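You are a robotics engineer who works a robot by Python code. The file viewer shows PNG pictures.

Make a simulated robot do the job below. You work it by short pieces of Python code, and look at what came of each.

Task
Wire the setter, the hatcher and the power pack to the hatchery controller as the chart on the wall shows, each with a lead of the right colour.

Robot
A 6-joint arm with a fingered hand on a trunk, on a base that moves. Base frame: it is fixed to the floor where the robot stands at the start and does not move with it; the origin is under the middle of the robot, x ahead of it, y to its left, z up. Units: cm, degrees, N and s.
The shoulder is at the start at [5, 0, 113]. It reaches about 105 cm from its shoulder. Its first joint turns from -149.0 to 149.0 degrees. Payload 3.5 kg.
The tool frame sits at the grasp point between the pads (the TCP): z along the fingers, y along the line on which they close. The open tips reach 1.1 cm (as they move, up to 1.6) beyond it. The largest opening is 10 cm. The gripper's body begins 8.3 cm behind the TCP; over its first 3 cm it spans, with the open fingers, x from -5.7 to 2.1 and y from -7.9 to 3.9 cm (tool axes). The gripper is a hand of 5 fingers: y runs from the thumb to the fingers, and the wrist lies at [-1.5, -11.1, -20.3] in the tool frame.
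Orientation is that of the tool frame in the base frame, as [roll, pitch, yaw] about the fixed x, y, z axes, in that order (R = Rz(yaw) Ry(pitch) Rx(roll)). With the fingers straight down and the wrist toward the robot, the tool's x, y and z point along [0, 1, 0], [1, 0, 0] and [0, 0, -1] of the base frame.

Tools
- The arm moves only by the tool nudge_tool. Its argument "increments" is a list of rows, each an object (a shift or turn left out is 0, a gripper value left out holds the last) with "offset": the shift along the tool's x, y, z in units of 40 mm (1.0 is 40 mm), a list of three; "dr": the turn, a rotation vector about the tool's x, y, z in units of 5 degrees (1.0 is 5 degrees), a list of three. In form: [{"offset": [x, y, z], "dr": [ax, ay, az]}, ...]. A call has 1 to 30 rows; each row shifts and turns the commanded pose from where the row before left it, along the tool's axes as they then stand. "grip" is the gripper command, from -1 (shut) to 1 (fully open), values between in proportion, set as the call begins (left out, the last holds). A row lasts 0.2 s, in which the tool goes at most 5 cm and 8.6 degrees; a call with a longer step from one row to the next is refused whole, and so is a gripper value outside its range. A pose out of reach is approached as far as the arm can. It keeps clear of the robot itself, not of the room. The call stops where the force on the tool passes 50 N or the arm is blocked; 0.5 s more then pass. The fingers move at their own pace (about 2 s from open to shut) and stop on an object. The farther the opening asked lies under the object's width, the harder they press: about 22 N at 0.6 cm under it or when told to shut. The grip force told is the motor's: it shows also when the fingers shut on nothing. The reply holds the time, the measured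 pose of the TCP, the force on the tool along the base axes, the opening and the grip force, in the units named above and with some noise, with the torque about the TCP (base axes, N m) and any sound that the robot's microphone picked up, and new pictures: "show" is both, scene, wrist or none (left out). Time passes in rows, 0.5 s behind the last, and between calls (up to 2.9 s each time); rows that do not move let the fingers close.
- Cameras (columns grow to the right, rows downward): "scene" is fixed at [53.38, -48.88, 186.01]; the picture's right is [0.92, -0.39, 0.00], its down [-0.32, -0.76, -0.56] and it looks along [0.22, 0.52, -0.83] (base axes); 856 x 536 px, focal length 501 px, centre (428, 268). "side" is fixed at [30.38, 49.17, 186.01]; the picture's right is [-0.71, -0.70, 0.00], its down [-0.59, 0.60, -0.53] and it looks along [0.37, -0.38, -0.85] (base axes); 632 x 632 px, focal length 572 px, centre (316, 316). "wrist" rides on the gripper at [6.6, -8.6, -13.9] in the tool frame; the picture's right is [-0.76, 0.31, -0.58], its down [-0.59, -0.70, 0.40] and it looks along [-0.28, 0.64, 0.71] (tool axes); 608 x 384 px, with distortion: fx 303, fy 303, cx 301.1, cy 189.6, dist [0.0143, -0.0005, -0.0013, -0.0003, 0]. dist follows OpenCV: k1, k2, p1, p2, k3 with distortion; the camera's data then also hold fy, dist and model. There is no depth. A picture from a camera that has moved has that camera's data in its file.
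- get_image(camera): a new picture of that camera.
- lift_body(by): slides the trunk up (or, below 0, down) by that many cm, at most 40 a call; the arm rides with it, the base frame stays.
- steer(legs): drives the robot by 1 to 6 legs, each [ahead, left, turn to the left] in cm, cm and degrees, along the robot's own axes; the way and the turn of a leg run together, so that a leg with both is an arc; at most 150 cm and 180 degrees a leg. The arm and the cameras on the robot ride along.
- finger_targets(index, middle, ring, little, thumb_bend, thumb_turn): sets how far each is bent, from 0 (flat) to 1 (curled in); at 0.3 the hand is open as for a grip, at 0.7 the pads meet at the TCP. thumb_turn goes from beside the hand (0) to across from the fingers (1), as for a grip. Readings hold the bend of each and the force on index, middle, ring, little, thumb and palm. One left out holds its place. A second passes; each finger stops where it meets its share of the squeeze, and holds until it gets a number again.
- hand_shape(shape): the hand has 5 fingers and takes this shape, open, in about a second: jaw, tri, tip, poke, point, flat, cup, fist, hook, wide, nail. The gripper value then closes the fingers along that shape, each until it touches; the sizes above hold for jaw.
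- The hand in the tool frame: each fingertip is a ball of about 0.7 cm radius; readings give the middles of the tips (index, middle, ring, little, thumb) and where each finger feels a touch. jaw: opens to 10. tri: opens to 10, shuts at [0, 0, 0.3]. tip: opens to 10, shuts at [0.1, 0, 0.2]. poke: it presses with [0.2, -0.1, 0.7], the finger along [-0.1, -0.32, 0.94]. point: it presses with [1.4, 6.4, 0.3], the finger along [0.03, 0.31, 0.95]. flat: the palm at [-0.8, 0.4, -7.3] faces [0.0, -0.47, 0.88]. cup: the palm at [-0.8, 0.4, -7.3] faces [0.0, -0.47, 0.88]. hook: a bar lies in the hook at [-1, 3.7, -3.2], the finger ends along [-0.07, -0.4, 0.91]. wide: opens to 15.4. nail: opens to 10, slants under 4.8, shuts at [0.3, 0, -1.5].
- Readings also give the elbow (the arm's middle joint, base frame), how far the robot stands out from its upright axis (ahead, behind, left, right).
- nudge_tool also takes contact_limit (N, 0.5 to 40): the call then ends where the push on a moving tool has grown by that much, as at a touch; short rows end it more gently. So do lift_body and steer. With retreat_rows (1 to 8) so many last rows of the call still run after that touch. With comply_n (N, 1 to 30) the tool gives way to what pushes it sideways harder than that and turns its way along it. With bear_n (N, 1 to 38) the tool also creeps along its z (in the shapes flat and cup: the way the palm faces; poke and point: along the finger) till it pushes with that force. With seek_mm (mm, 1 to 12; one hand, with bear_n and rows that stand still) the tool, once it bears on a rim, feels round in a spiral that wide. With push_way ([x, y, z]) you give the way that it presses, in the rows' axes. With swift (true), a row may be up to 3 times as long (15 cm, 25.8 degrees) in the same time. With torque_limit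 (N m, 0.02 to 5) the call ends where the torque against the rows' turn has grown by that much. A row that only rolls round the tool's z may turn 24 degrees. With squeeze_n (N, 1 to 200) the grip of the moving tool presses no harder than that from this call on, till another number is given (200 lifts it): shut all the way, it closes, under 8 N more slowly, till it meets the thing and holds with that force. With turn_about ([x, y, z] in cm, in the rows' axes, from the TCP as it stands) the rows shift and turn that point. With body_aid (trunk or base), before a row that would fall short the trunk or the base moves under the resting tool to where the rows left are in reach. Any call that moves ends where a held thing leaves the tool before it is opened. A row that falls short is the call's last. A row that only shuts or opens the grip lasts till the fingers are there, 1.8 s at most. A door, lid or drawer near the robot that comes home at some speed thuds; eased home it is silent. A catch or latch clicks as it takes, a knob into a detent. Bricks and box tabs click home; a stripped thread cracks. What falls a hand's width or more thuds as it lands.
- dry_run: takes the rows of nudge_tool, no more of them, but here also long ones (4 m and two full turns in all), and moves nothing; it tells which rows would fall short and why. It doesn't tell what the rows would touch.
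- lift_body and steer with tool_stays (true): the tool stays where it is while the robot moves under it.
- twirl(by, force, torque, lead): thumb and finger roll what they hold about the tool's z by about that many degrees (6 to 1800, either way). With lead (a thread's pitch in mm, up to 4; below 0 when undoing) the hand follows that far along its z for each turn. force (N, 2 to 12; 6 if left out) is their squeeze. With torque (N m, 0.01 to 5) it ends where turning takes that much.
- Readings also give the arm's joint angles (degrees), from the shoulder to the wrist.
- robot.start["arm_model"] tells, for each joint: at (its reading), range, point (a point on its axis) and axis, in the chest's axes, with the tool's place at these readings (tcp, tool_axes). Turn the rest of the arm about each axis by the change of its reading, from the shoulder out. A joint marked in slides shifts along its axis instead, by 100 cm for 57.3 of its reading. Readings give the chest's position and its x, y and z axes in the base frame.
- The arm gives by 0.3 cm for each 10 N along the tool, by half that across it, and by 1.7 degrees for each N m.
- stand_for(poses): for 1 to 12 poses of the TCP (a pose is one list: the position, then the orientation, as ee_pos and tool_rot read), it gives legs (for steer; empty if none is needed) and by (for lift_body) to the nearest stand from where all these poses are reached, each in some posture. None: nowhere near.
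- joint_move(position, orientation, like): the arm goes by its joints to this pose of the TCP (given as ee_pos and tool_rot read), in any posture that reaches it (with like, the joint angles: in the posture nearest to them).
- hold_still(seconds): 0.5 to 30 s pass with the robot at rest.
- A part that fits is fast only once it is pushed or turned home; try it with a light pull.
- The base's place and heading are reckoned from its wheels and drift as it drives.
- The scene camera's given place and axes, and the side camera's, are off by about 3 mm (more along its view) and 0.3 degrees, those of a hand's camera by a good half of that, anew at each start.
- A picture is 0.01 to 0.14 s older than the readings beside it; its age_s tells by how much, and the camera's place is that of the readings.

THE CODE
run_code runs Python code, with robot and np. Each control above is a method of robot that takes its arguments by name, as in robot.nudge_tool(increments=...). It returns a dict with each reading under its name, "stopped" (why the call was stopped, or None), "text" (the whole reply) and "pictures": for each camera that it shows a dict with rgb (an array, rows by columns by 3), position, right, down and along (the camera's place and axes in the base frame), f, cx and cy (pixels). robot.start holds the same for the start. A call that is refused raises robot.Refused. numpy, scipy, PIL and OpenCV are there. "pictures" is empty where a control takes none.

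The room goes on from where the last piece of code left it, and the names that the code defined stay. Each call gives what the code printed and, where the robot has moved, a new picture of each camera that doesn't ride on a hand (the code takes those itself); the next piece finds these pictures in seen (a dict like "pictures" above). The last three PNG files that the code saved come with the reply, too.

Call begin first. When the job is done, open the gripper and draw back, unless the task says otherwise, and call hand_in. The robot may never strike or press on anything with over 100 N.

Request:
begin()

```text
The code runs in /workdir/runs/start0.
time_s: 0.0
ee_pos: [62.12, -44.3, 120.09]
tool_rot: [180.0, -0.1, 90.0]
contact_force: [0.5, -0.6, 0.0]
moment: [0.02, -0.03, 0.0]
finger_gap: 10.03
gripper_force: 0.2
shape: jaw
bend: [0.3, 0.3, 0.3, 0.3, 0.3, 0.98]
finger forces: [0.0, 0.0, 0.1, 0.0, 0.1, 0.0]
fingertips: [[0.61, 5.54, -0.09], [-1.13, 5.72, 0.32], [-2.83, 5.66, -0.03], [-4.33, 5.27, -2.11], [0.07, -5.79, 0.35]]
joint angles: [44.9, 112.9, 0.0, 12.8, 25.2, -85.3, -40.7]
elbow: [44.12, -39.31, 136.18]
trunk travel left (down, up): [-62.5, 8.5]
robot x, y, heading: [0.01, -0.32, 0.3]
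stands out: [69.2, 31.0, 31.0, 51.1]
chest position: [0.1, -0.04, 113.01]
chest axes: [[1.0, 0.0, -0.0006], [0.0, 1.0, 0.0004], [0.0006, -0.0004, 1.0]]
at 0 s; pictures: scene, side
```

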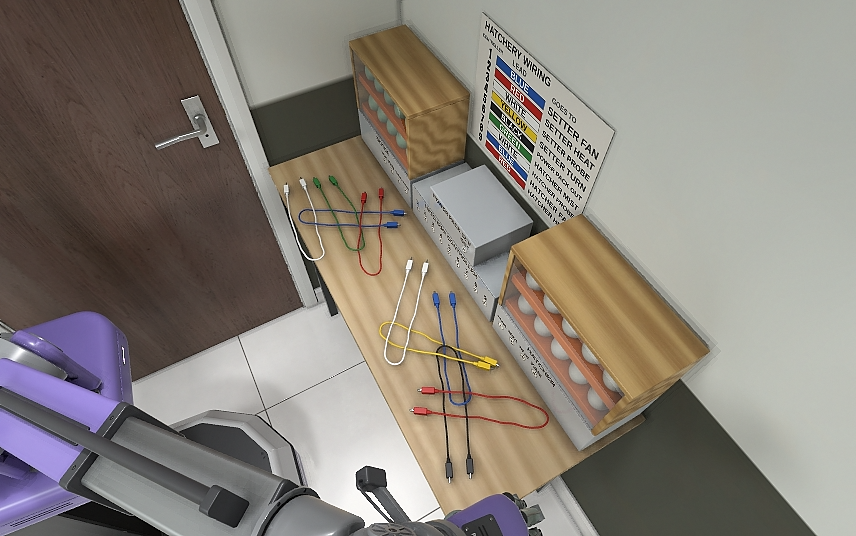

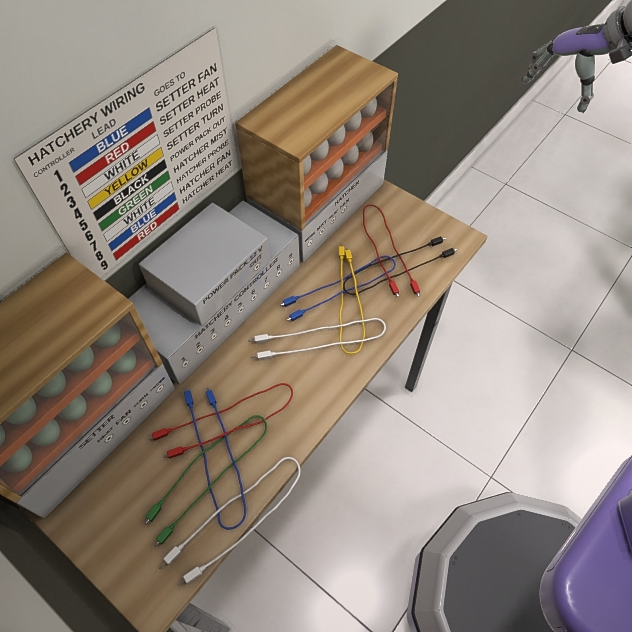

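```python
import json
from PIL import Image
s=robot.start
for k,v in s.items():
    if k not in('pictures','text'): print(k,v)
for c,p in s['pictures'].items():
    print(c,{k:(v if k!='rgb' else v.shape) for k,v in p.items()})
def crop(p,box,sc,name):
    im=Image.fromarray(p['rgb'] if isinstance(p,dict) else p).crop(box)
    im=im.resize((int(im.width*sc),int(im.height*sc)),Image.LANCZOS); im.save(name)
crop(s['pictures']['side'],(0,20,420,340),3,'a.png')
crop(s['pictures']['side'],(0,160,500,632),2.4,'b.png')
crop(s['pictures']['scene'],(250,100,680,520),2.6,'c.png')
```

```text
stopped None
time_s 0.0
ee_pos [62.12, -44.3, 120.09]
tool_rot [180.0, -0.1, 90.0]
contact_force [0.5, -0.6, 0.0]
moment [0.02, -0.03, 0.0]
finger_gap 10.03
gripper_force 0.2
shape jaw
bend [0.3, 0.3, 0.3, 0.3, 0.3, 0.98]
finger forces [0.0, 0.0, 0.1, 0.0, 0.1, 0.0]
fingertips [[0.61, 5.54, -0.09], [-1.13, 5.72, 0.32], [-2.83, 5.66, -0.03], [-4.33, 5.27, -2.11], [0.07, -5.79, 0.35]]
joint angles [44.9, 112.9, 0.0, 12.8, 25.2, -85.3, -40.7]
elbow [44.12, -39.31, 136.18]
trunk travel left (down, up) [-62.5, 8.5]
robot x, y, heading [0.01, -0.32, 0.3]
stands out [69.2, 31.0, 31.0, 51.1]
chest position [0.1, -0.04, 113.01]
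chest axes [[1.0, 0.0, -0.0006], [0.0, 1.0, 0.0004], [0.0006, -0.0004, 1.0]]
arm_model {'at': [44.9, 112.92, 0.0, 12.85, 25.22, -85.32, -40.71], 'range': [[-147.0, 147.0], [38.0, 138.0], [0.0, 0.0], [0.0, 19.0], [-164.0, 164.0], [-115.0, 115.0], [-172.0, 172.0]], 'point': [[4.94, 0.04, -12.97], [4.94, 0.05, 0.03], [28.41, -23.35, 14.08], [44.34, -39.23, 23.6], [44.34, -39.23, 23.6], [50.86, -45.73, 27.51], [54.78, -45.73, 22.32]], 'axis': [[0.0006, -0.0004, -1.0], [-0.7059, -0.7083, -0.0001], [0.0, 0.0, 0.0], [0.6522, -0.65, 0.3901], [0.6522, -0.65, 0.3901], [-0.5208, -0.7581, -0.3924], [0.6022, -0.0005, -0.7983]], 'slides': [False, False, False, True, False, False, False], 'tcp': [62.0, -44.24, 7.22], 'tool_axes': [[0.0002, 1.0, -0.0004], [1.0, -0.0002, 0.0005], [0.0005, -0.0004, -1.0]]}
scene {'position': array([ 53.38, -48.88, 186.01]), 'right': array([ 0.9215, -0.3883,  0.    ]), 'down': array([-0.3214, -0.7629, -0.561 ]), 'along': array([ 0.2178,  0.517 , -0.8278]), 'f': 501.1, 'cx': 428.0, 'cy': 268.0, 'age_s': 0.028, 'rgb': (536, 856, 3)}
wrist {'position': array([ 53.67, -37.65, 133.8 ]), 'right': array([ 0.3073, -0.7587,  0.5745]), 'down': array([-0.704 , -0.5874, -0.3992]), 'along': array([ 0.6402, -0.2818, -0.7146]), 'f': 303.0, 'cx': 301.1, 'cy': 189.6, 'fy': 303.0, 'dist': array([ 0.0143, -0.0005, -0.0013, -0.0003,  0.    ]), 'model': 'radial', 'age_s': 0.034, 'rgb': (384, 608, 3)}
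side {'position': array([ 30.38,  49.17, 186.01]), 'right': array([-0.7122, -0.702 ,  0.    ]), 'down': array([-0.5945,  0.603 , -0.5319]), 'along': array([ 0.3734, -0.3788, -0.8468]), 'f': 572.4, 'cx': 316.0, 'cy': 316.0, 'age_s': 0.023, 'rgb': (632, 632, 3)}
at 0 s; pictures: a.png, b.png, c.png
```

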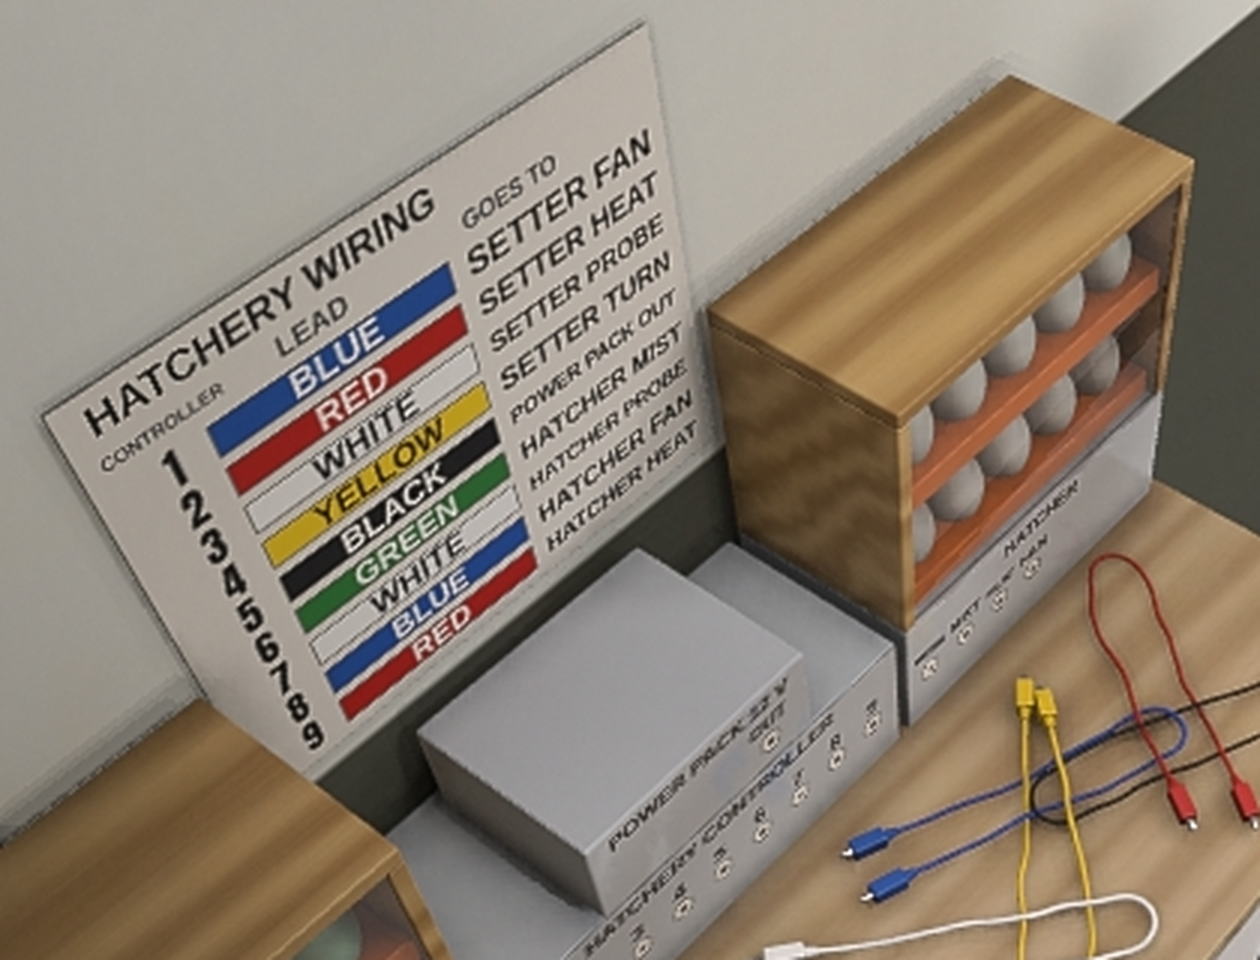

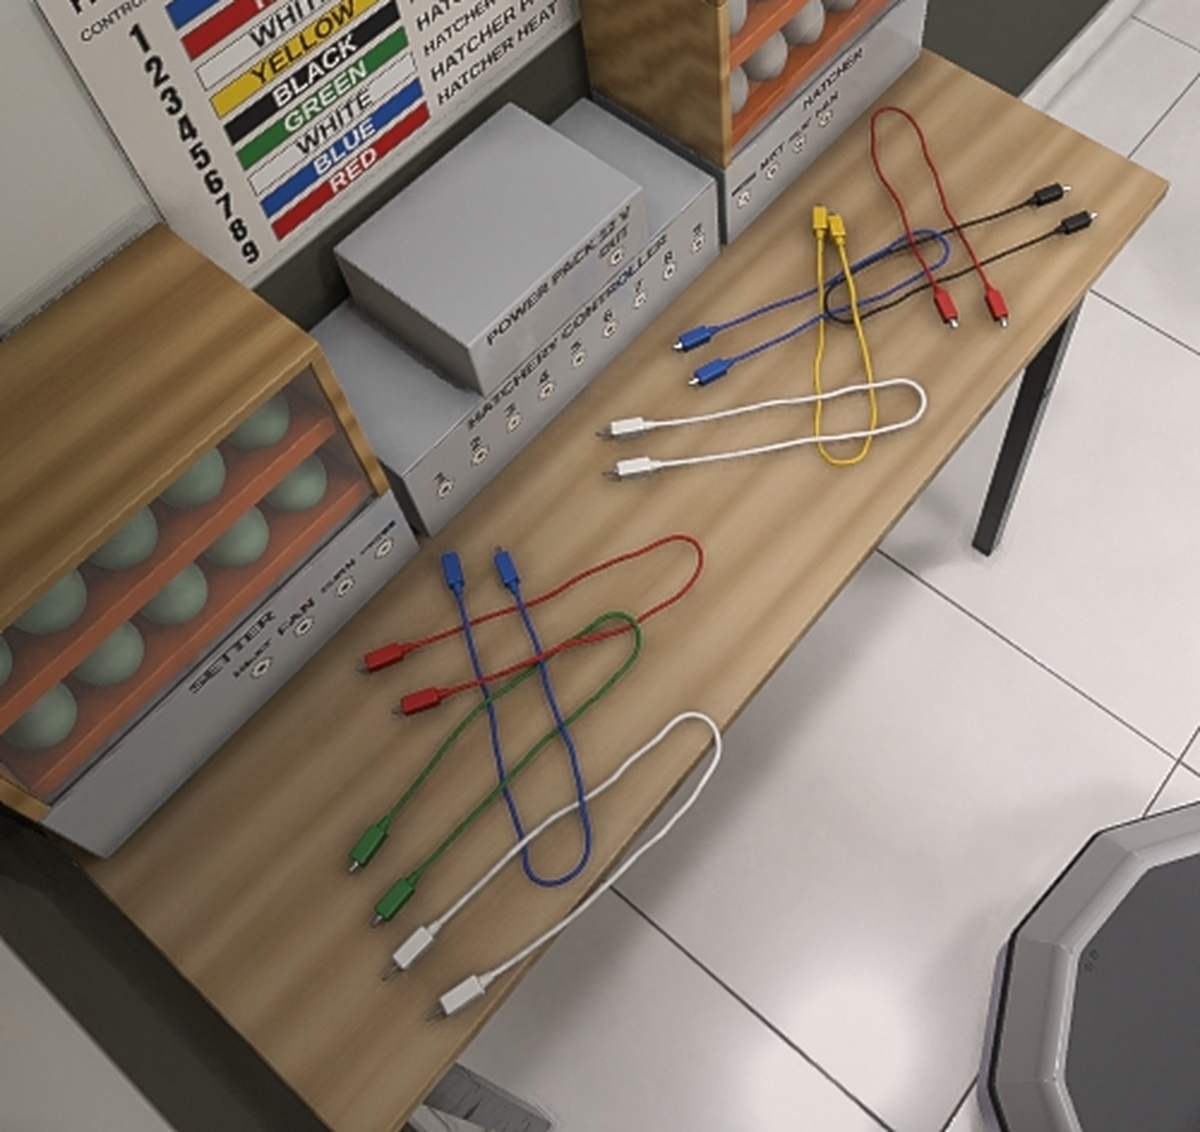

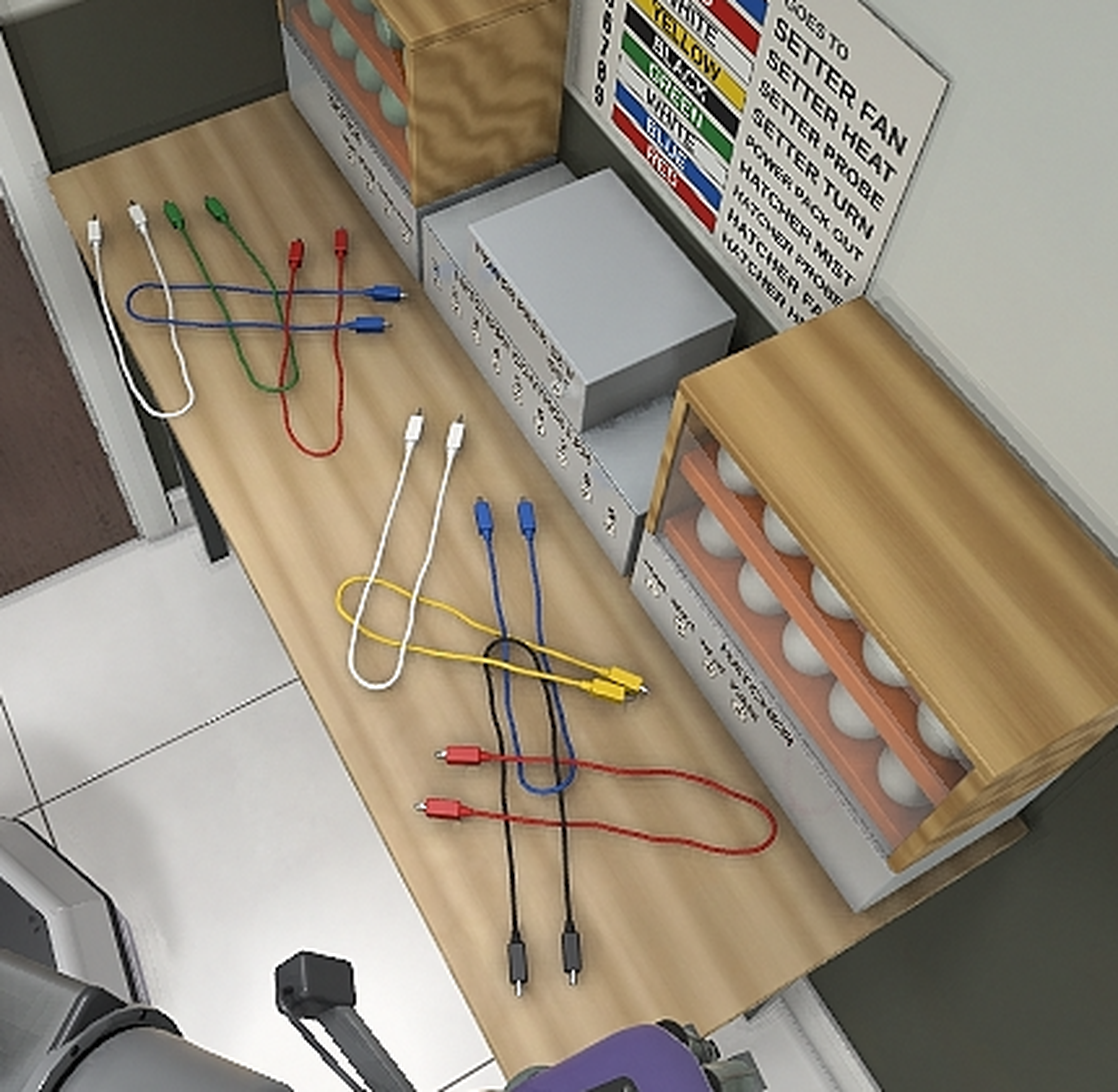

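```python
import cv2
from scipy.spatial.transform import Rotation as Rot
np.set_printoptions(precision=2,suppress=True,linewidth=150)
P0=s['pictures']
def ray(p,u,v):
    if 'dist' in p:
        K=np.array([[p['f'],0,p['cx']],[0,p['fy'],p['cy']],[0,0,1]])
        x,y=cv2.undistortPoints(np.array([[[u,v]]],float),K,np.array(p['dist'],float))[0,0]
    else:
        x=(u-p['cx'])/p['f']; y=(v-p['cy'])/p['f']
    d=np.array(p['along'])+x*np.array(p['right'])+y*np.array(p['down'])
    return np.array(p['position'],float),d/np.linalg.norm(d)
def proj(p,X):
    X=np.atleast_2d(np.array(X,float))-p['position']
    c=np.stack([X@p['right'],X@p['down'],X@p['along']],1)
    if 'dist' in p:
        K=np.array([[p['f'],0,p['cx']],[0,p['fy'],p['cy']],[0,0,1]])
        return cv2.projectPoints(c,np.zeros(3),np.zeros(3),K,np.array(p['dist'],float))[0][:,0]
    return np.stack([p['cx']+p['f']*c[:,0]/c[:,2],p['cy']+p['f']*c[:,1]/c[:,2]],1)
def tri(obs):
    A=np.zeros((3,3));b=np.zeros(3);R=[]
    for p,u,v in obs:
        o,d=ray(p,u,v);M=np.eye(3)-np.outer(d,d);A+=M;b+=M@o;R.append((o,M))
    X=np.linalg.solve(A,b)
    return X,[round(float(np.linalg.norm(M@(X-o))),2) for o,M in R]
def onplane(p,u,v,ax,val):
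    o,d=ray(p,u,v);return o+d*(val-o[ax])/d[ax]
sc,sd=P0['scene'],P0['side']
C=lambda x,y:(sc,250+x/2.6,100+y/2.6)
B=lambda x,y:(sd,x/2.4,160+y/2.4)
A_=lambda x,y:(sd,x/3,20+y/3)
for n,a,b in [('white L1',(95,233),(461,996)),('white L2',(138,217),(413,948)),('green1',(175,215),(397,900)),('green2',(217,210),(370,845)),
 ('red1',(296,254),(420,702)),('red2',(341,243),(384,657)),('blue1',(385,293),(453,568)),('blue2',(370,325),(507,568)),
 ('whiteR1',(413,428),(634,467)),('whiteR2',(456,435),(629,427)),('blueR1',(484,516),(708,374)),('blueR2',(527,516),(694,338)),
 ('yel1',(626,679),(820,218)),('yel2',(608,691),(838,227)),('redR1',(463,755),(945,303)),('redR2',(443,808),(995,303)),('blk1',(517,961),(1076,222)),('blk2',(571,943),(1048,195)),
 ('c1',(440,274),(445,488)),('c9',(612,522),(699,241)),('pp',(558,383),(616,256)),('hFan',(740,710),(825,118)),('hProbe',(654,586),(743,197)),('sProbe',(405,232),(384,547)),
 ('pp corner',(586,385),(641,188)),('pp corner2',(470,228),(469,344)),('tab corner',(50,178),(385,1160)),('hatcher bottom corner',(858,910),(922,62))]:
    print(n,*tri([C(*a),B(*b)]))
print('hat top',tri([C(683,381),A_(897,420)]),tri([C(985,777),A_(1193,160)]),tri([C(862,296),A_(710,310)]))
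Image.fromarray(P0['wrist']['rgb']).resize((1216,768),Image.LANCZOS).save('a.png')
```

```text
white L1 [54.49 53.46 84.49] [0.03, 0.03]
white L2 [59.24 53.86 84.57] [0.01, 0.01]
green1 [62.8  52.75 84.35] [0.16, 0.16]
green2 [67.19 51.79 84.29] [0.12, 0.12]
red1 [73.02 42.69 84.17] [0.06, 0.06]
red2 [77.91 42.42 84.06] [0.05, 0.05]
blue1 [79.72 33.98 84.4 ] [0.04, 0.04]
blue2 [76.86 30.89 84.06] [0.03, 0.03]
whiteR1 [76.24 17.49 84.19] [0.03, 0.03]
whiteR2 [79.57 15.15 84.12] [0.1, 0.1]
blueR1 [78.78  6.38 83.45] [0.02, 0.02]
blueR2 [82.3   4.71 83.7 ] [0.0, 0.0]
yel1 [ 83.45 -13.06  83.85] [0.09, 0.09]
yel2 [ 81.53 -13.46  83.86] [0.05, 0.05]
redR1 [ 68.4  -13.83  83.97] [0.28, 0.28]
redR2 [ 65.27 -17.16  83.74] [0.27, 0.27]
blk1 [ 65.92 -29.96  83.5 ] [0.2, 0.2]
blk2 [ 69.95 -30.47  83.78] [0.0, 0.0]
c1 [84.16 30.71 88.35] [0.38, 0.38]
c9 [87.51 -1.01 87.97] [0.15, 0.15]
pp [86.47  9.05 96.25] [0.2, 0.2]
hFan [ 89.66 -20.2   87.3 ] [0.1, 0.1]
hProbe [88.37 -7.68 87.44] [0.04, 0.04]
sProbe [83.19 37.27 88.48] [0.18, 0.18]
pp corner [ 86.99   5.12 100.83] [0.01, 0.01]
pp corner2 [ 84.91  24.36 101.18] [0.02, 0.02]
tab corner [51.2  63.21 84.26] [0.75, 0.75]
hatcher bottom corner [ 91.38 -36.66  82.13] [0.31, 0.31]
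hat top (array([ 88.33,  -5.08, 113.15]), [0.14, 0.14]) (array([ 91.28, -36.69, 113.3 ]), [0.32, 0.32]) (array([103.73,  -3.55, 113.43]), [0.21, 0.21])
at 0 s; pictures: a.png
```

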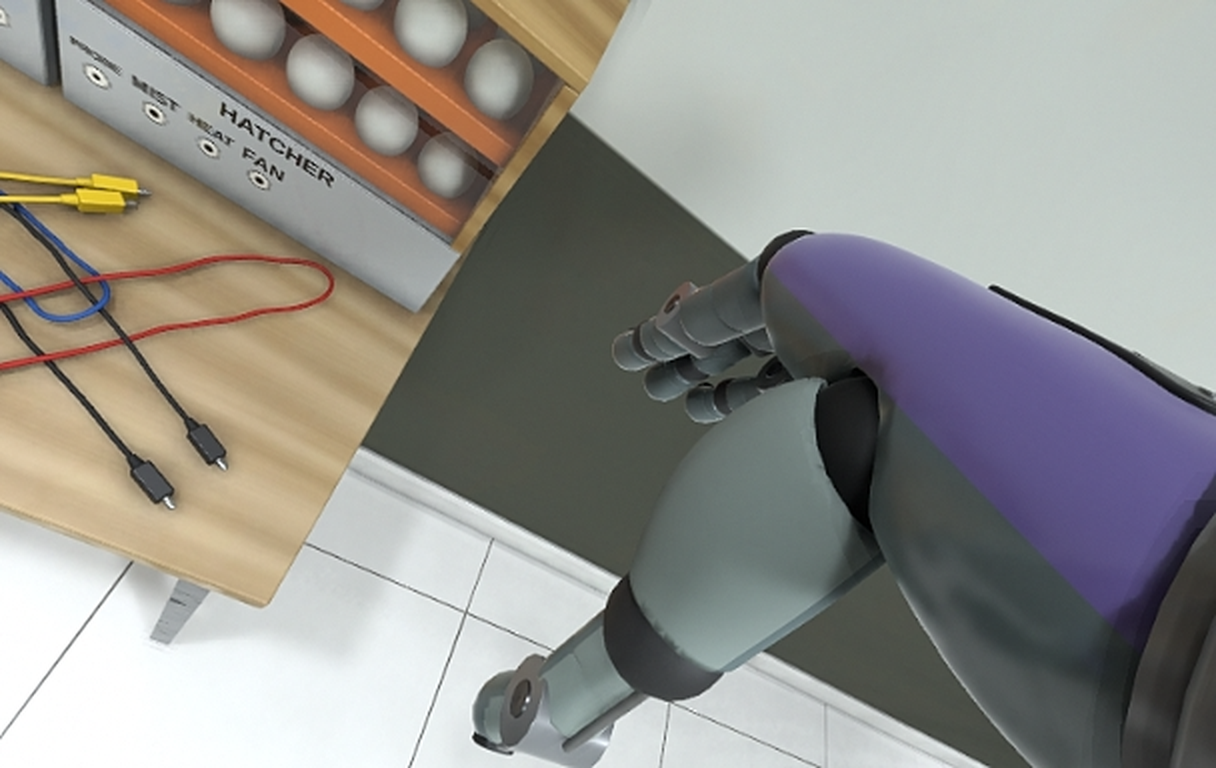

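```python
lib = r'''
import numpy as np, cv2
from PIL import Image, ImageDraw
from scipy.spatial.transform import Rotation as Rot, Slerp
from scipy.optimize import least_squares
AM=robot.start['arm_model']
def Rm(rpy): return Rot.from_euler('xyz',rpy,degrees=True).as_matrix()
def rpy(R): return Rot.from_matrix(R).as_euler('xyz',degrees=True)
def rv(v): return Rot.from_rotvec(np.radians(np.array(v,float))).as_matrix()
def fk_chest(q):
    R=np.eye(3);t=np.zeros(3);pts=[]
    for i in range(7):
        a=np.array(AM['axis'][i]);p=np.array(AM['point'][i]);d=q[i]-AM['at'][i]
        pts.append(R@p+t)
        if np.linalg.norm(a)<.5: continue
        a=a/np.linalg.norm(a)
        if AM['slides'][i]: t=t+R@a*d*100/57.3
        else:
            Ri=rv(a*d); t=t+R@(p-Ri@p); R=R@Ri
    return R@np.array(AM['tcp'])+t, R@np.array(AM['tool_axes']).T, pts
LO=np.array([r[0] for r in AM['range']]);HI=np.array([r[1] for r in AM['range']])
IDX=[0,1,3,4,5,6]
WR=np.array([-1.49,-11.13,-20.29])
def ik(p,R,chest=None,head=None):
    """both wrist branches, in chest frame given by chest pos & heading"""
    if chest is None:
        cp=np.array(last['chest position']);CA=np.array(last['chest axes']).T
    else:
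        cp=np.array(chest,float);CA=rv([0,0,head or 0])
    p=CA.T@(np.array(p)-cp);R=CA.T@R
    w=p+R@WR-np.array([4.94,0.05,0.03]);L=np.linalg.norm(w)
    q=np.zeros(7);q[0]=-np.degrees(np.arctan2(w[1],w[0]));q[1]=90+np.degrees(np.arcsin(w[2]/L));q[3]=12.85+(L-70.42)*.573
    q0=q.copy();q0[4]=0;q0[5]=0;q0[6]=0
    _,R0,_=fk_chest(q0)
    a4=w/L
    q1=q0.copy();q1[5]=10;_,R1,_=fk_chest(q1);a5=Rot.from_matrix(R1@R0.T).as_rotvec();a5/=np.linalg.norm(a5)
    F=np.stack([np.cross(a5,a4),a5,a4],1)
    u,_,vt=np.linalg.svd(F);F=u@vt
    e=Rot.from_matrix(F.T@R@R0.T@F).as_euler('ZYZ',degrees=True)
    wrap=lambda a:(a+180)%360-180
    out=[]
    for ee in (e,[wrap(e[0]+180),-e[1],wrap(e[2]+180)]):
        qq=q.copy();qq[4:]=ee;out.append(qq)
    return out
def margin(q):
    m=np.minimum(q-LO,HI-q)[IDX].copy();m[2]*=3
    return m.min()
def upd(r):
    global last
    last=r;return r
def cur(): return np.array(last['ee_pos'],float),Rm(last['tool_rot'])
def brief(r):
    print('t',r['time_s'],'pos',r['ee_pos'],'rot',r['tool_rot'],'F',r['contact_force'],'gap',r['finger_gap'],'gf',r['gripper_force'],'ff',r['finger forces'],'q',r['joint angles'],'STOP:' if r['stopped'] else '',r['stopped'] or '', r.get('sound',''))
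def mkrows(p0,R0,wps,step=3.0,astep=6.0):
    rows=[]
    for p1,R1 in wps:
        p1=np.array(p1,float)
        w=Rot.from_matrix(R0.T@R1).as_rotvec()
        n=max(1,int(np.ceil(max(np.linalg.norm(p1-p0)/step,np.degrees(np.linalg.norm(w))/astep))))
        Rk=R0.copy();dR=Rot.from_rotvec(w/n).as_matrix()
        for k in range(n):
            rows.append({'offset':[float(x) for x in Rk.T@((p1-p0)/n)/4],'dr':[float(x) for x in np.degrees(w/n)/5]})
            Rk=Rk@dR
        p0,R0=p1,R1
    return rows
'''
open('lib.py','w').write(lib); exec(lib)
last=robot.start
print(ik(*cur()))
print(fk_chest(last['joint angles'])[:2])
print(robot.start['text'])
```

```text
[array([  44.93,  112.88,    0.  ,   12.85, -154.72,   85.35,  139.28]), array([ 44.93, 112.88,   0.  ,  12.85,  25.28, -85.35, -40.72])]
(array([ 61.95, -44.2 ,   7.16]), array([[ 0.,  1.,  0.],
       [ 1., -0., -0.],
       [-0.,  0., -1.]]))
time_s: 0.0
ee_pos: [62.12, -44.3, 120.09]
tool_rot: [180.0, -0.1, 90.0]
contact_force: [0.5, -0.6, 0.0]
moment: [0.02, -0.03, 0.0]
finger_gap: 10.03
gripper_force: 0.2
shape: jaw
bend: [0.3, 0.3, 0.3, 0.3, 0.3, 0.98]
finger forces: [0.0, 0.0, 0.1, 0.0, 0.1, 0.0]
fingertips: [[0.61, 5.54, -0.09], [-1.13, 5.72, 0.32], [-2.83, 5.66, -0.03], [-4.33, 5.27, -2.11], [0.07, -5.79, 0.35]]
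joint angles: [44.9, 112.9, 0.0, 12.8, 25.2, -85.3, -40.7]
elbow: [44.12, -39.31, 136.18]
trunk travel left (down, up): [-62.5, 8.5]
robot x, y, heading: [0.01, -0.32, 0.3]
stands out: [69.2, 31.0, 31.0, 51.1]
chest position: [0.1, -0.04, 113.01]
chest axes: [[1.0, 0.0, -0.0006], [0.0, 1.0, 0.0004], [0.0006, -0.0004, 1.0]]
at 0 s; pictures: none, as the robot has not moved
```

```python
lib2=r'''
D0=np.diag([1.,-1,-1])
def pose(psi,th,phi=0): return rv([0,0,psi])@rv([phi,0,0])@rv([0,-th,0])@D0
'''
exec(lib2)
B2=lambda x,y:onplane(sd,x/2.4,160+y/2.4,2,84)
plugs={'wL1':((461,996),(490,978)),'wL2':((413,948),(440,922)),'g1':((397,900),(418,876)),'g2':((370,845),(390,818)),'rL1':((420,702),(452,692)),'rL2':((384,657),(416,645)),
'bL1':((453,568),(461,598)),'bL2':((507,568),(519,598)),'wR1':((634,467),(666,463)),'wR2':((629,427),(661,423)),'bR1':((708,374),(738,360)),'bR2':((694,338),(724,327)),
'y1':((820,218),(821,245)),'y2':((838,227),(843,255)),'rR1':((945,303),(933,278)),'rR2':((995,303),(983,278)),'k1':((1076,222),(1048,235)),'k2':((1048,195),(1020,206))}
for n,(a,b) in plugs.items():
    a=B2(*a);b=B2(*b);d=a-b;psi=np.degrees(np.arctan2(d[1],d[0]))
    qs=ik(a,pose(psi,30))
    print(n,a,round(psi),qs[0].round(),qs[1].round()[4:])
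for y in (50,37,30,15,0,-20):
    x=87.5-y*.108-2
    for phi in (0,20):
        qs=ik([x,y,88],pose(6.2,30,phi));print(y,phi,qs[0].round(),qs[1].round()[4:])
```

```text
wL1 [54.64 53.49 84.  ] 76 [-51.  78.   0.   6. 145.  42. -86.] [-35. -42.  94.]
wL2 [59.42 53.89 84.  ] 90 [ -44.   79.    0.    8.  166.   34. -117.] [-14. -34.  63.]
g1 [62.75 52.72 84.  ] 97 [ -40.   79.    0.    9. -179.   33. -137.] [  1. -33.  43.]
g2 [67.17 51.77 84.  ] 103 [ -35.   80.    0.   11. -165.   35. -156.] [ 15. -35.  24.]
rL1 [73.03 42.67 84.  ] 63 [-35.  79.   0.  10. 148.  41. -91.] [-32. -41.  89.]
rL2 [77.87 42.4  84.  ] 67 [ -32.   80.    0.   12.  155.   38. -101.] [-25. -38.  79.]
bL1 [79.95 33.92 84.  ] -25 [-35.  82.   0.  22. 139. 103. -21.] [ -41. -103.  159.]
bL2 [76.86 30.87 84.  ] -20 [-35.  81.   0.  18. 137.  99. -25.] [-43. -99. 155.]
wR1 [76.36 17.44 84.  ] 53 [ -15.   78.    0.    6.  156.   36. -103.] [-24. -36.  77.]
wR2 [79.52 15.1  84.  ] 53 [ -12.   79.    0.    8.  160.   35. -109.] [-20. -35.  71.]
bR1 [78.54  6.61 84.  ] 74 [   1.   78.    0.    7. -157.   36. -168.] [ 23. -36.  12.]
bR2 [82.14  4.84 84.  ] 69 [   2.   79.    0.    9. -162.   35. -160.] [ 18. -35.  20.]
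y1 [ 83.46 -12.97  84.  ] -45 [ -2.  81.   0.  18. 135.  94. -30.] [-45. -94. 150.]
y2 [ 81.52 -13.37  84.  ] -39 [ -2.  81.   0.  16. 134.  89. -34.] [-46. -89. 146.]
rR1 [ 68.68 -13.78  84.  ] 152 [  23.   81.    0.   16. -139.  103.  107.] [  41. -103.  -73.]
rR2 [ 65.45 -16.96  84.  ] 151 [  26.   81.    0.   15. -140.  105.  104.] [  40. -105.  -76.]
k1 [ 65.95 -29.56  84.  ] -107 [ 16.  81.   0.  18. 153. 119.   5.] [ -27. -119. -175.]
k2 [ 69.87 -30.29  84.  ] -110 [ 16.  82.   0.  20. 155. 121.   8.] [ -25. -121. -172.]
50 0 [-44.  85.   0.  22. 134.  89. -40.] [-46. -89. 140.]
50 20 [-40.  86.   0.  20. 150.  78. -37.] [-30. -78. 143.]
37 0 [-36.  84.   0.  18. 133.  83. -44.] [-47. -83. 136.]
37 20 [-32.  86.   0.  16. 151.  74. -44.] [-29. -74. 136.]
30 0 [-32.  84.   0.  16. 133.  80. -47.] [-47. -80. 133.]
30 20 [-27.  86.   0.  15. 152.  71. -49.] [-28. -71. 131.]
15 0 [-21.  83.   0.  13. 134.  72. -55.] [-46. -72. 125.]
15 20 [-15.  86.   0.  12. 155.  66. -60.] [-25. -66. 120.]
0 0 [ -8.  83.   0.  12. 136.  63. -64.] [-44. -63. 116.]
0 20 [ -3.  86.   0.  12. 160.  61. -73.] [-20. -61. 107.]
-20 0 [  8.  83.   0.  13. 142.  52. -79.] [-38. -52. 101.]
-20 20 [ 13.  86.   0.  14. 168.  57. -91.] [-12. -57.  89.]
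at 0 s; pictures: none, as the robot has not moved
```

```python
lib2+=r'''
cmd=None
def track(wps,q=None,p0=None,R0=None,verbose=False,chest=None,head=None):
    """follow joint branch along straight path; return min margin, max joint step, end q"""
    if p0 is None: p0,R0=cur()
    if q is None: q=np.array(last['joint angles'],float)
    mm=1e9;js=0
    for p1,R1 in wps:
        p1=np.array(p1,float);w=Rot.from_matrix(R0.T@R1).as_rotvec()
        n=max(1,int(np.ceil(max(np.linalg.norm(p1-p0)/2,np.degrees(np.linalg.norm(w))/4))))
        for k in range(1,n+1):
            qs=ik(p0+(p1-p0)*k/n,R0@Rot.from_rotvec(w*k/n).as_matrix(),chest,head)
            for qq in qs: qq[4:]=q[4:]+(qq[4:]-q[4:]+180)%360-180
            qn=min(qs,key=lambda a:np.abs(a-q).sum())
            js=max(js,np.abs(qn-q).max());q=qn;mm=min(mm,margin(q))
            if verbose: print(q.round())
        p0,R0=p1,R1
    return round(mm,1),round(js,1),q
def go(wps,step=3.0,astep=6.0,frm=None,quiet=False,force=False,**kw):
    global cmd
    if isinstance(wps,tuple): wps=[wps]
    p0,R0=frm if frm is not None else (cmd if cmd is not None else cur())
    mm,js,q=track(wps)
    if (mm<1 or js>25) and not force: raise RuntimeError(f'path bad margin {mm} jump {js} q {q}')
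    rows=mkrows(p0,R0,wps,step,astep)
    while rows:
        r=upd(robot.nudge_tool(increments=rows[:30],**kw));rows=rows[30:]
        if r['stopped']: break
    cmd=None if r['stopped'] else (np.array(wps[-1][0],float),wps[-1][1])
    if not quiet or r['stopped']:
        brief(r)
    if not r['stopped']:
        p,R=cur();e=p-cmd[0];ea=np.degrees(Rot.from_matrix(R@cmd[1].T).as_rotvec())
        if not quiet or np.linalg.norm(e)>.4: print('  err',e,ea)
    return r
PIC={}
def snap(name=None,cam='wrist',sc=2,save=None):
    r=robot.get_image(camera=cam);p=r['pictures'][cam]
    if 'ee_pos' in r: p['ee']=(np.array(r['ee_pos']),Rm(r['tool_rot']));p['tips']=np.array(r['fingertips'])
    else: p['ee']=cur();p['tips']=np.array(last['fingertips'])
    if name: PIC[name]=p
    if save:
        im=Image.fromarray(p['rgb']);im.resize((int(im.width*sc),int(im.height*sc)),Image.BICUBIC).save(save)
    return p
'''
exec(lib2)
wps=[([62,-25,115],pose(50,15)),([68,-8,103],pose(6,30))]
print(track(wps))
print(robot.dry_run(increments=mkrows(*cur(),wps))['text'])
r=go(wps)
r=robot.get_image(camera='wrist');print(r.keys())
p=snap('v1',save='a.png')
```

```text
(np.float64(2.4), np.float64(7.3), array([ -2.12,  97.7 ,   0.  ,   1.67, -37.58, -69.94, 100.68]))
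every row is in reach
fingertips at the last pose, as now bent (base frame): [[69.0, -13.4, 103.3], [67.8, -13.8, 102.1], [66.1, -13.9, 101.6], [63.8, -13.8, 102.7], [67.5, -2.2, 102.7]]
t 4.3 pos [67.95, -7.87, 102.92] rot [179.7, -29.8, 6.3] F [-0.2, 0.2, -0.8] gap 10.03 gf 0.0 ff [0.0, 0.0, 0.1, 0.0, 0.0, 0.1] q [-2.0, 97.7, 0.0, 1.6, -37.6, -69.9, 100.3]   
  err [-0.05  0.13 -0.08] [-0.28  0.17  0.15]
dict_keys(['stopped', 'text', 'taken', 'pictures'])
at 4 s; pictures: scene, side, a.png
```

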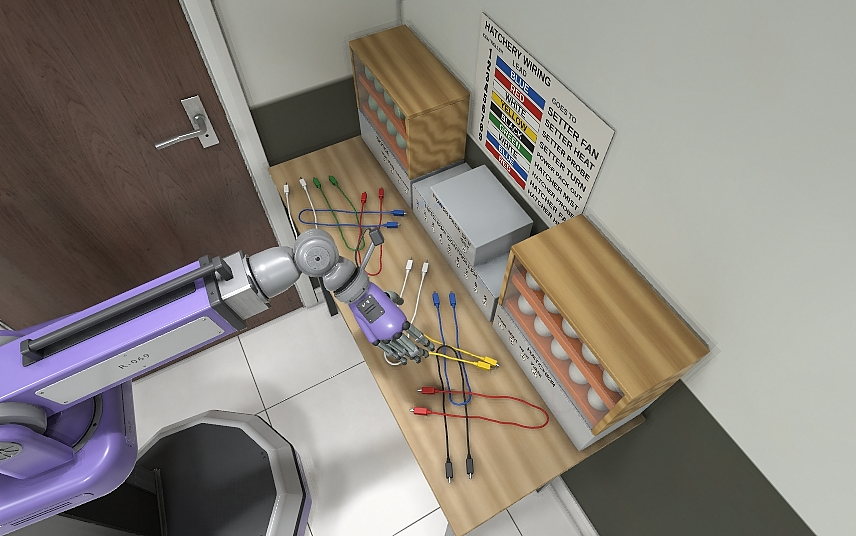

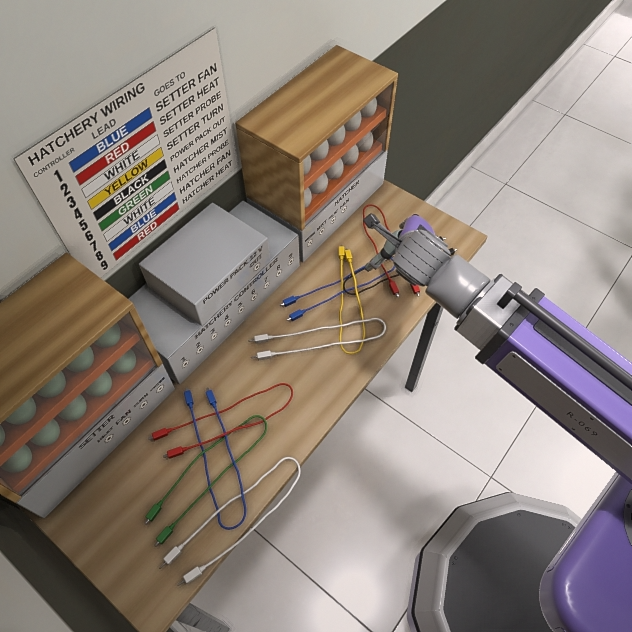

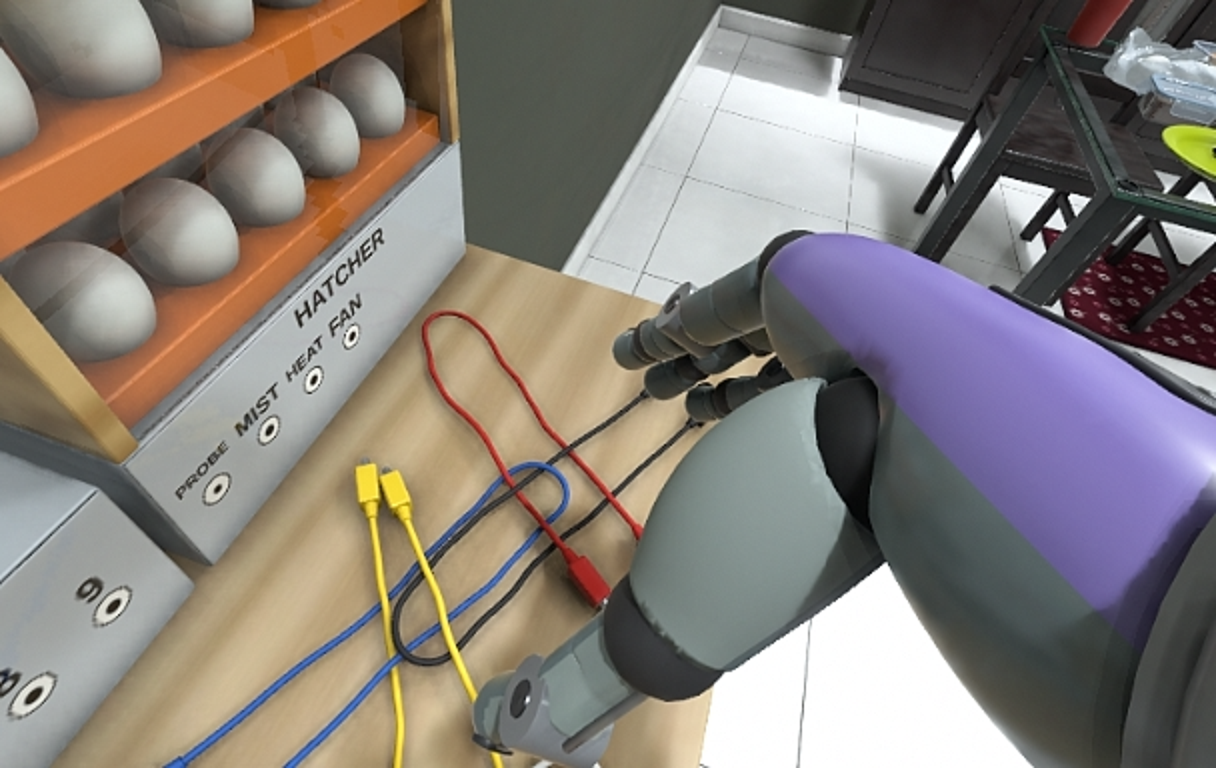

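```python
ims=[]
for sh in ('tip','tri','nail','jaw'):
    r=upd(robot.hand_shape(shape=sh))
    print(sh,r['finger_gap'],r['bend'],r['fingertips'])
    for g in (-0.3,-0.68):
        r=upd(robot.nudge_tool(increments=[{}],grip=g))
        print('  ',g,r['finger_gap'],r['bend'],r['fingertips'])
    ims.append(snap()['rgb'])
Image.fromarray(np.vstack([np.hstack(ims[:2]),np.hstack(ims[2:])])).save('a.png')
print(r['text'])
```

```text
tip 9.99 [0.3, 0.87, 0.9, 0.91, 0.29, 0.98] [[0.1, 5.54, -0.04], [-0.84, -0.91, -2.58], [-2.35, -1.51, -3.45], [-3.53, -1.33, -4.04], [0.07, -5.79, 0.35]]
   -0.3 3.67 [0.57, 0.91, 0.94, 0.96, 0.55, 1.0] [[-0.06, 2.29, 0.36], [-0.97, -0.98, -3.19], [-2.35, -1.7, -4.03], [-3.29, -1.54, -4.92], [0.04, -2.48, 0.25]]
   -0.68 0.65 [0.72, 0.93, 0.95, 0.97, 0.65, 1.0] [[0.35, 0.39, 0.2], [-0.89, -1.35, -3.61], [-2.27, -1.75, -4.44], [-3.33, -1.73, -5.04], [0.04, -0.57, -0.03]]
tri 9.74 [0.31, 0.35, 0.94, 0.96, 0.3, 0.99] [[0.82, 5.45, -0.02], [-0.87, 5.1, 0.44], [-2.42, -1.68, -4.04], [-3.29, -1.66, -4.89], [-0.02, -5.53, 0.48]]
   -0.3 3.48 [0.56, 0.56, 0.94, 0.96, 0.56, 1.0] [[0.9, 2.47, 0.36], [-0.9, 2.41, 0.42], [-2.42, -1.68, -4.04], [-3.29, -1.66, -4.89], [0.11, -2.64, 0.3]]
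   -0.68 1.42 [0.69, 0.68, 0.95, 0.97, 0.78, 1.0] [[0.78, 0.83, 0.35], [-0.85, 1.1, 0.14], [-2.4, -1.77, -4.26], [-3.28, -1.73, -5.13], [0.15, -0.58, -0.1]]
nail 9.83 [0.31, 0.9, 0.94, 0.96, 0.31, 1.0] [[0.2, 5.5, 0.1], [-0.9, -1.08, -2.97], [-2.44, -1.59, -4.15], [-3.29, -1.54, -4.91], [-0.02, -5.38, 0.3]]
   -0.3 3.55 [0.67, 0.91, 0.93, 0.96, 0.46, 1.0] [[0.11, 2.49, -1.48], [-0.98, -1.22, -3.37], [-2.38, -1.74, -3.94], [-3.31, -1.46, -4.93], [0.22, -2.47, -1.46]]
   -0.68 1.61 [0.73, 0.91, 0.94, 0.96, 0.48, 1.0] [[0.31, 1.54, -1.47], [-0.96, -1.2, -3.27], [-2.33, -1.69, -4.13], [-3.32, -1.54, -4.87], [0.27, -1.56, -1.5]]
jaw 9.73 [0.34, 0.34, 0.35, 0.4, 0.31, 0.99] [[0.59, 5.35, 0.0], [-1.09, 5.11, 0.36], [-2.97, 4.87, 0.34], [-4.34, 4.47, -1.54], [0.21, -5.58, 0.26]]
   -0.3 3.37 [0.56, 0.56, 0.56, 0.56, 0.56, 1.0] [[0.56, 2.41, 0.48], [-1.01, 2.38, 0.41], [-2.69, 2.46, -0.05], [-4.24, 2.67, -1.11], [0.01, -2.67, 0.32]]
   -0.68 1.54 [0.63, 0.64, 0.63, 0.64, 0.64, 1.0] [[0.62, 1.44, 0.41], [-1.15, 1.49, 0.39], [-2.7, 1.66, 0.07], [-4.36, 1.74, -1.03], [0.09, -1.56, 0.31]]
time_s: 21.5
ee_pos: [67.95, -7.87, 102.92]
tool_rot: [179.7, -29.8, 6.3]
contact_force: [-0.7, -0.6, -0.1]
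mean force: [0.07, 0.09, -0.23]
moment: [-0.03, -0.01, -0.01]
finger_gap: 1.54
gripper_force: 0.0
shape: jaw
bend: [0.63, 0.64, 0.63, 0.64, 0.64, 1.0]
finger forces: [0.0, 0.0, 0.0, 0.1, 0.1, 0.0]
fingertips: [[0.62, 1.44, 0.41], [-1.15, 1.49, 0.39], [-2.7, 1.66, 0.07], [-4.36, 1.74, -1.03], [0.09, -1.56, 0.31]]
joint angles: [-2.0, 97.7, 0.0, 1.6, -37.6, -69.9, 100.3]
elbow: [45.46, 1.18, 118.47]
joints allow a turn about the tool's z of: [90.0, -10.0]
trunk travel left (down, up): [-62.5, 8.5]
robot x, y, heading: [0.01, -0.32, 0.3]
stands out: [69.9, 31.0, 31.0, 31.0]
chest position: [-0.01, -0.09, 112.86]
chest axes: [[1.0, 0.0, -0.0006], [0.0, 1.0, -0.0007], [0.0006, 0.0007, 1.0]]
at 22 s; pictures: scene, side, a.png
```

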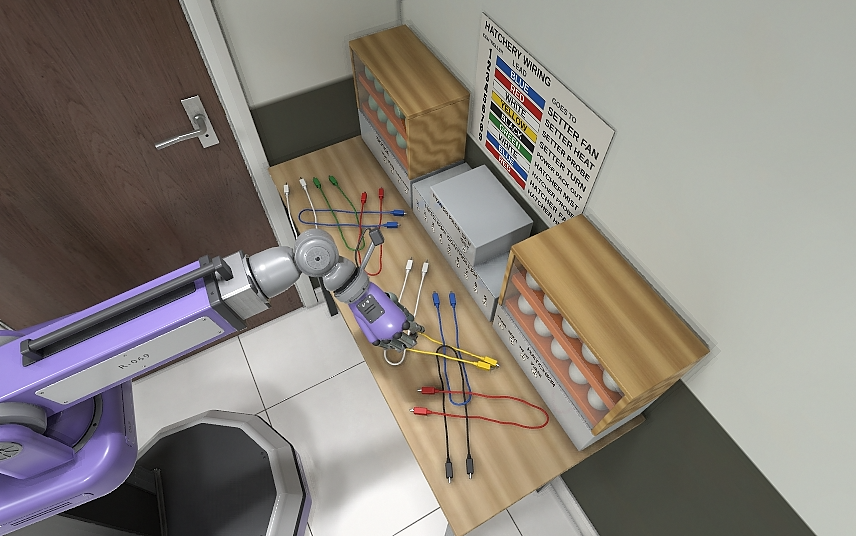

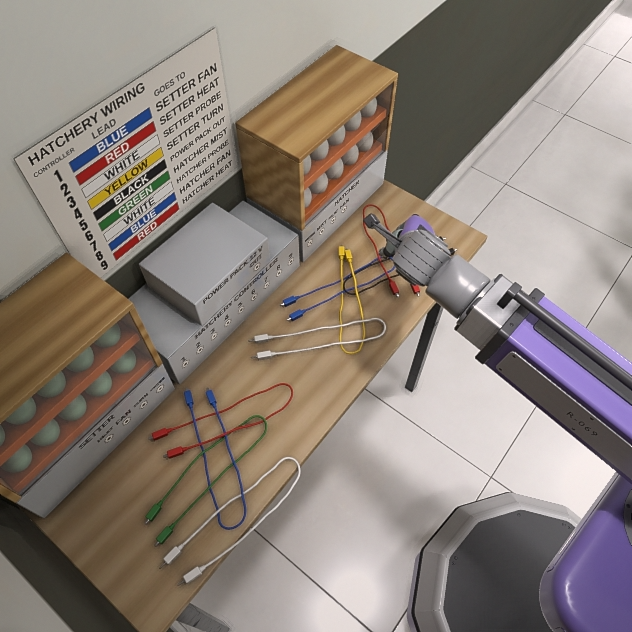

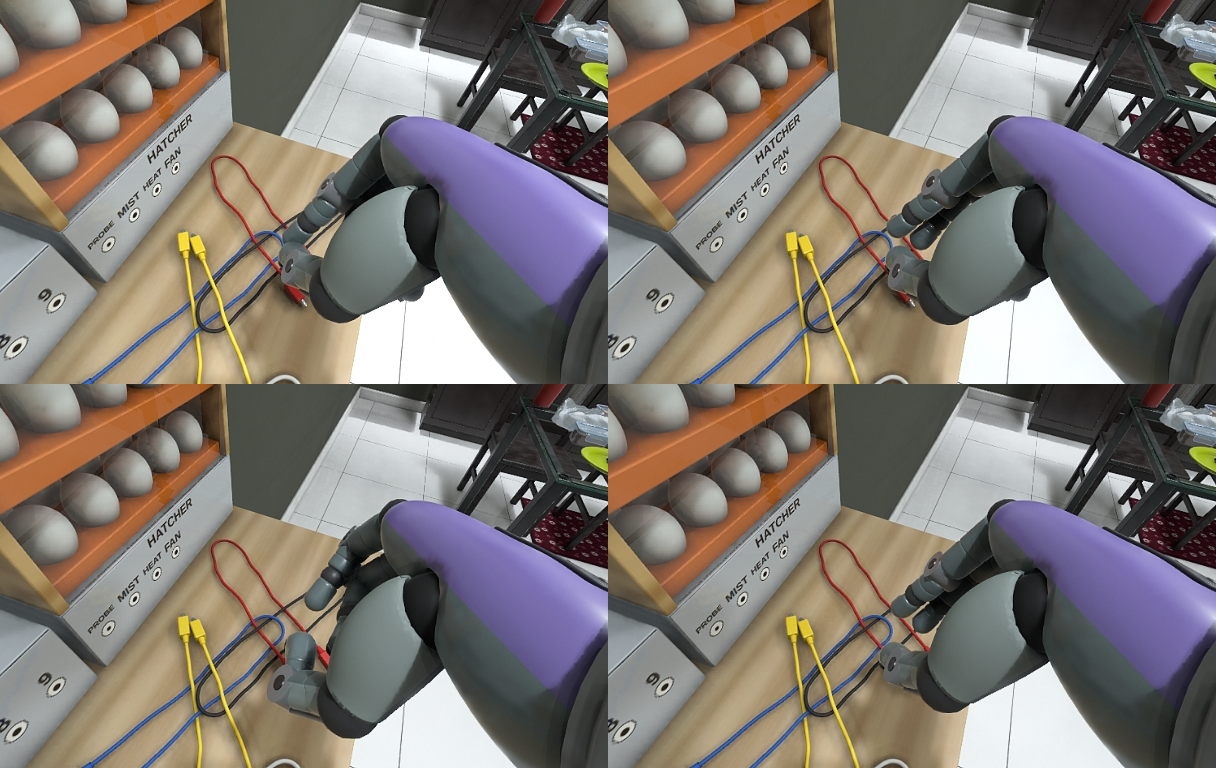

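```python
upd(robot.hand_shape(shape='tip'))
r=upd(robot.nudge_tool(increments=[{}]*10,grip=-0.3));print(r['finger_gap'],r['bend'],r['fingertips'])
views=[([76,-20,96],pose(20,45)),([76,-5,96],pose(30,45)),([74,8,97],pose(30,45)),([72,22,97],pose(30,45)),([70,36,97],pose(40,45))]
for i,w in enumerate(views):
    print(track([w]))
    go([w]);robot.hold_still(seconds=0.5);upd(robot.hold_still(seconds=0.5));snap(f'c{i}')
def sheet(names,fn,cols=2,sc=1):
    ims=[PIC[n]['rgb'] if isinstance(n,str) else n for n in names]
    while len(ims)%cols: ims.append(ims[0]*0)
    a=np.vstack([np.hstack(ims[i:i+cols]) for i in range(0,len(ims),cols)])
    im=Image.fromarray(a);im.resize((int(im.width*sc),int(im.height*sc)),Image.BICUBIC).save(fn)
sheet([f'c{i}' for i in range(5)],'a.png',sc=1.3)
```

```text
3.36 [0.55, 0.91, 0.94, 0.96, 0.56, 1.0] [[0.03, 2.39, 0.37], [-0.94, -1.23, -3.25], [-2.24, -1.61, -4.15], [-3.37, -1.57, -4.87], [-0.01, -2.53, 0.31]]
(np.float64(5.2), np.float64(4.4), array([ 15.63,  86.27,   0.  ,   3.98, -17.28, -32.36,  80.11]))
t 28.3 pos [75.92, -20.25, 95.82] rot [179.9, -44.9, 19.9] F [-0.2, 0.5, 0.0] gap 3.37 gf 0.2 ff [0.0, 0.0, 0.0, 0.0, 0.0, 0.1] q [15.8, 86.1, 0.0, 3.9, -17.8, -32.2, 80.5]   
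  err [-0.08 -0.25 -0.18] [-0.1   0.07 -0.17]
(np.float64(7.5), np.float64(1.6), array([  3.27,  86.1 ,   0.  ,   2.51, -20.71, -32.95,  84.35]))
t 31.5 pos [75.93, -5.0, 95.94] rot [179.5, -44.7, 30.2] F [-0.6, -0.5, 0.5] gap 3.37 gf 0.1 ff [0.0, 0.0, 0.1, 0.0, 0.0, 0.0] q [3.4, 86.0, 0.0, 2.4, -21.2, -32.8, 84.5]   
  err [-0.07  0.   -0.06] [-0.46  0.08 -0.15]
(np.float64(5.5), np.float64(3.6), array([-11.26,  87.14,   0.  ,   1.84, -36.29, -40.9 , 104.81]))
t 34.0 pos [73.88, 8.05, 97.14] rot [179.5, -44.8, 30.2] F [0.6, -0.2, 0.3] gap 3.37 gf 0.1 ff [0.0, 0.0, 0.0, 0.1, 0.0, 0.1] q [-11.2, 87.1, 0.0, 1.7, -36.8, -41.0, 105.0]   
  err [-0.12  0.05  0.14] [-0.41 -0.   -0.15]
(np.float64(5.6), np.float64(2.4), array([-26.44,  87.3 ,   0.  ,   3.35, -46.49, -51.12, 120.48]))
t 36.4 pos [72.09, 22.02, 97.27] rot [179.5, -44.9, 30.2] F [-0.4, 0.3, -0.3] gap 3.37 gf 0.1 ff [0.0, 0.0, 0.0, 0.1, 0.1, 0.0] q [-26.5, 87.3, 0.0, 3.3, -47.0, -51.5, 120.6]   
  err [0.09 0.02 0.27] [-0.36 -0.09 -0.15]
(np.float64(10.8), np.float64(1.4), array([-36.77,  87.4 ,   0.  ,   5.52, -46.6 , -51.43, 120.69]))
t 38.9 pos [70.12, 35.93, 96.96] rot [179.7, -45.0, 40.2] F [0.7, -0.5, 0.4] gap 3.37 gf 0.1 ff [0.0, 0.1, 0.0, 0.0, 0.0, 0.0] q [-36.9, 87.4, 0.0, 5.5, -47.0, -51.6, 120.9]   
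  err [ 0.12 -0.07 -0.04] [-0.16 -0.14 -0.01]
at 40 s; pictures: scene, side, a.png
```

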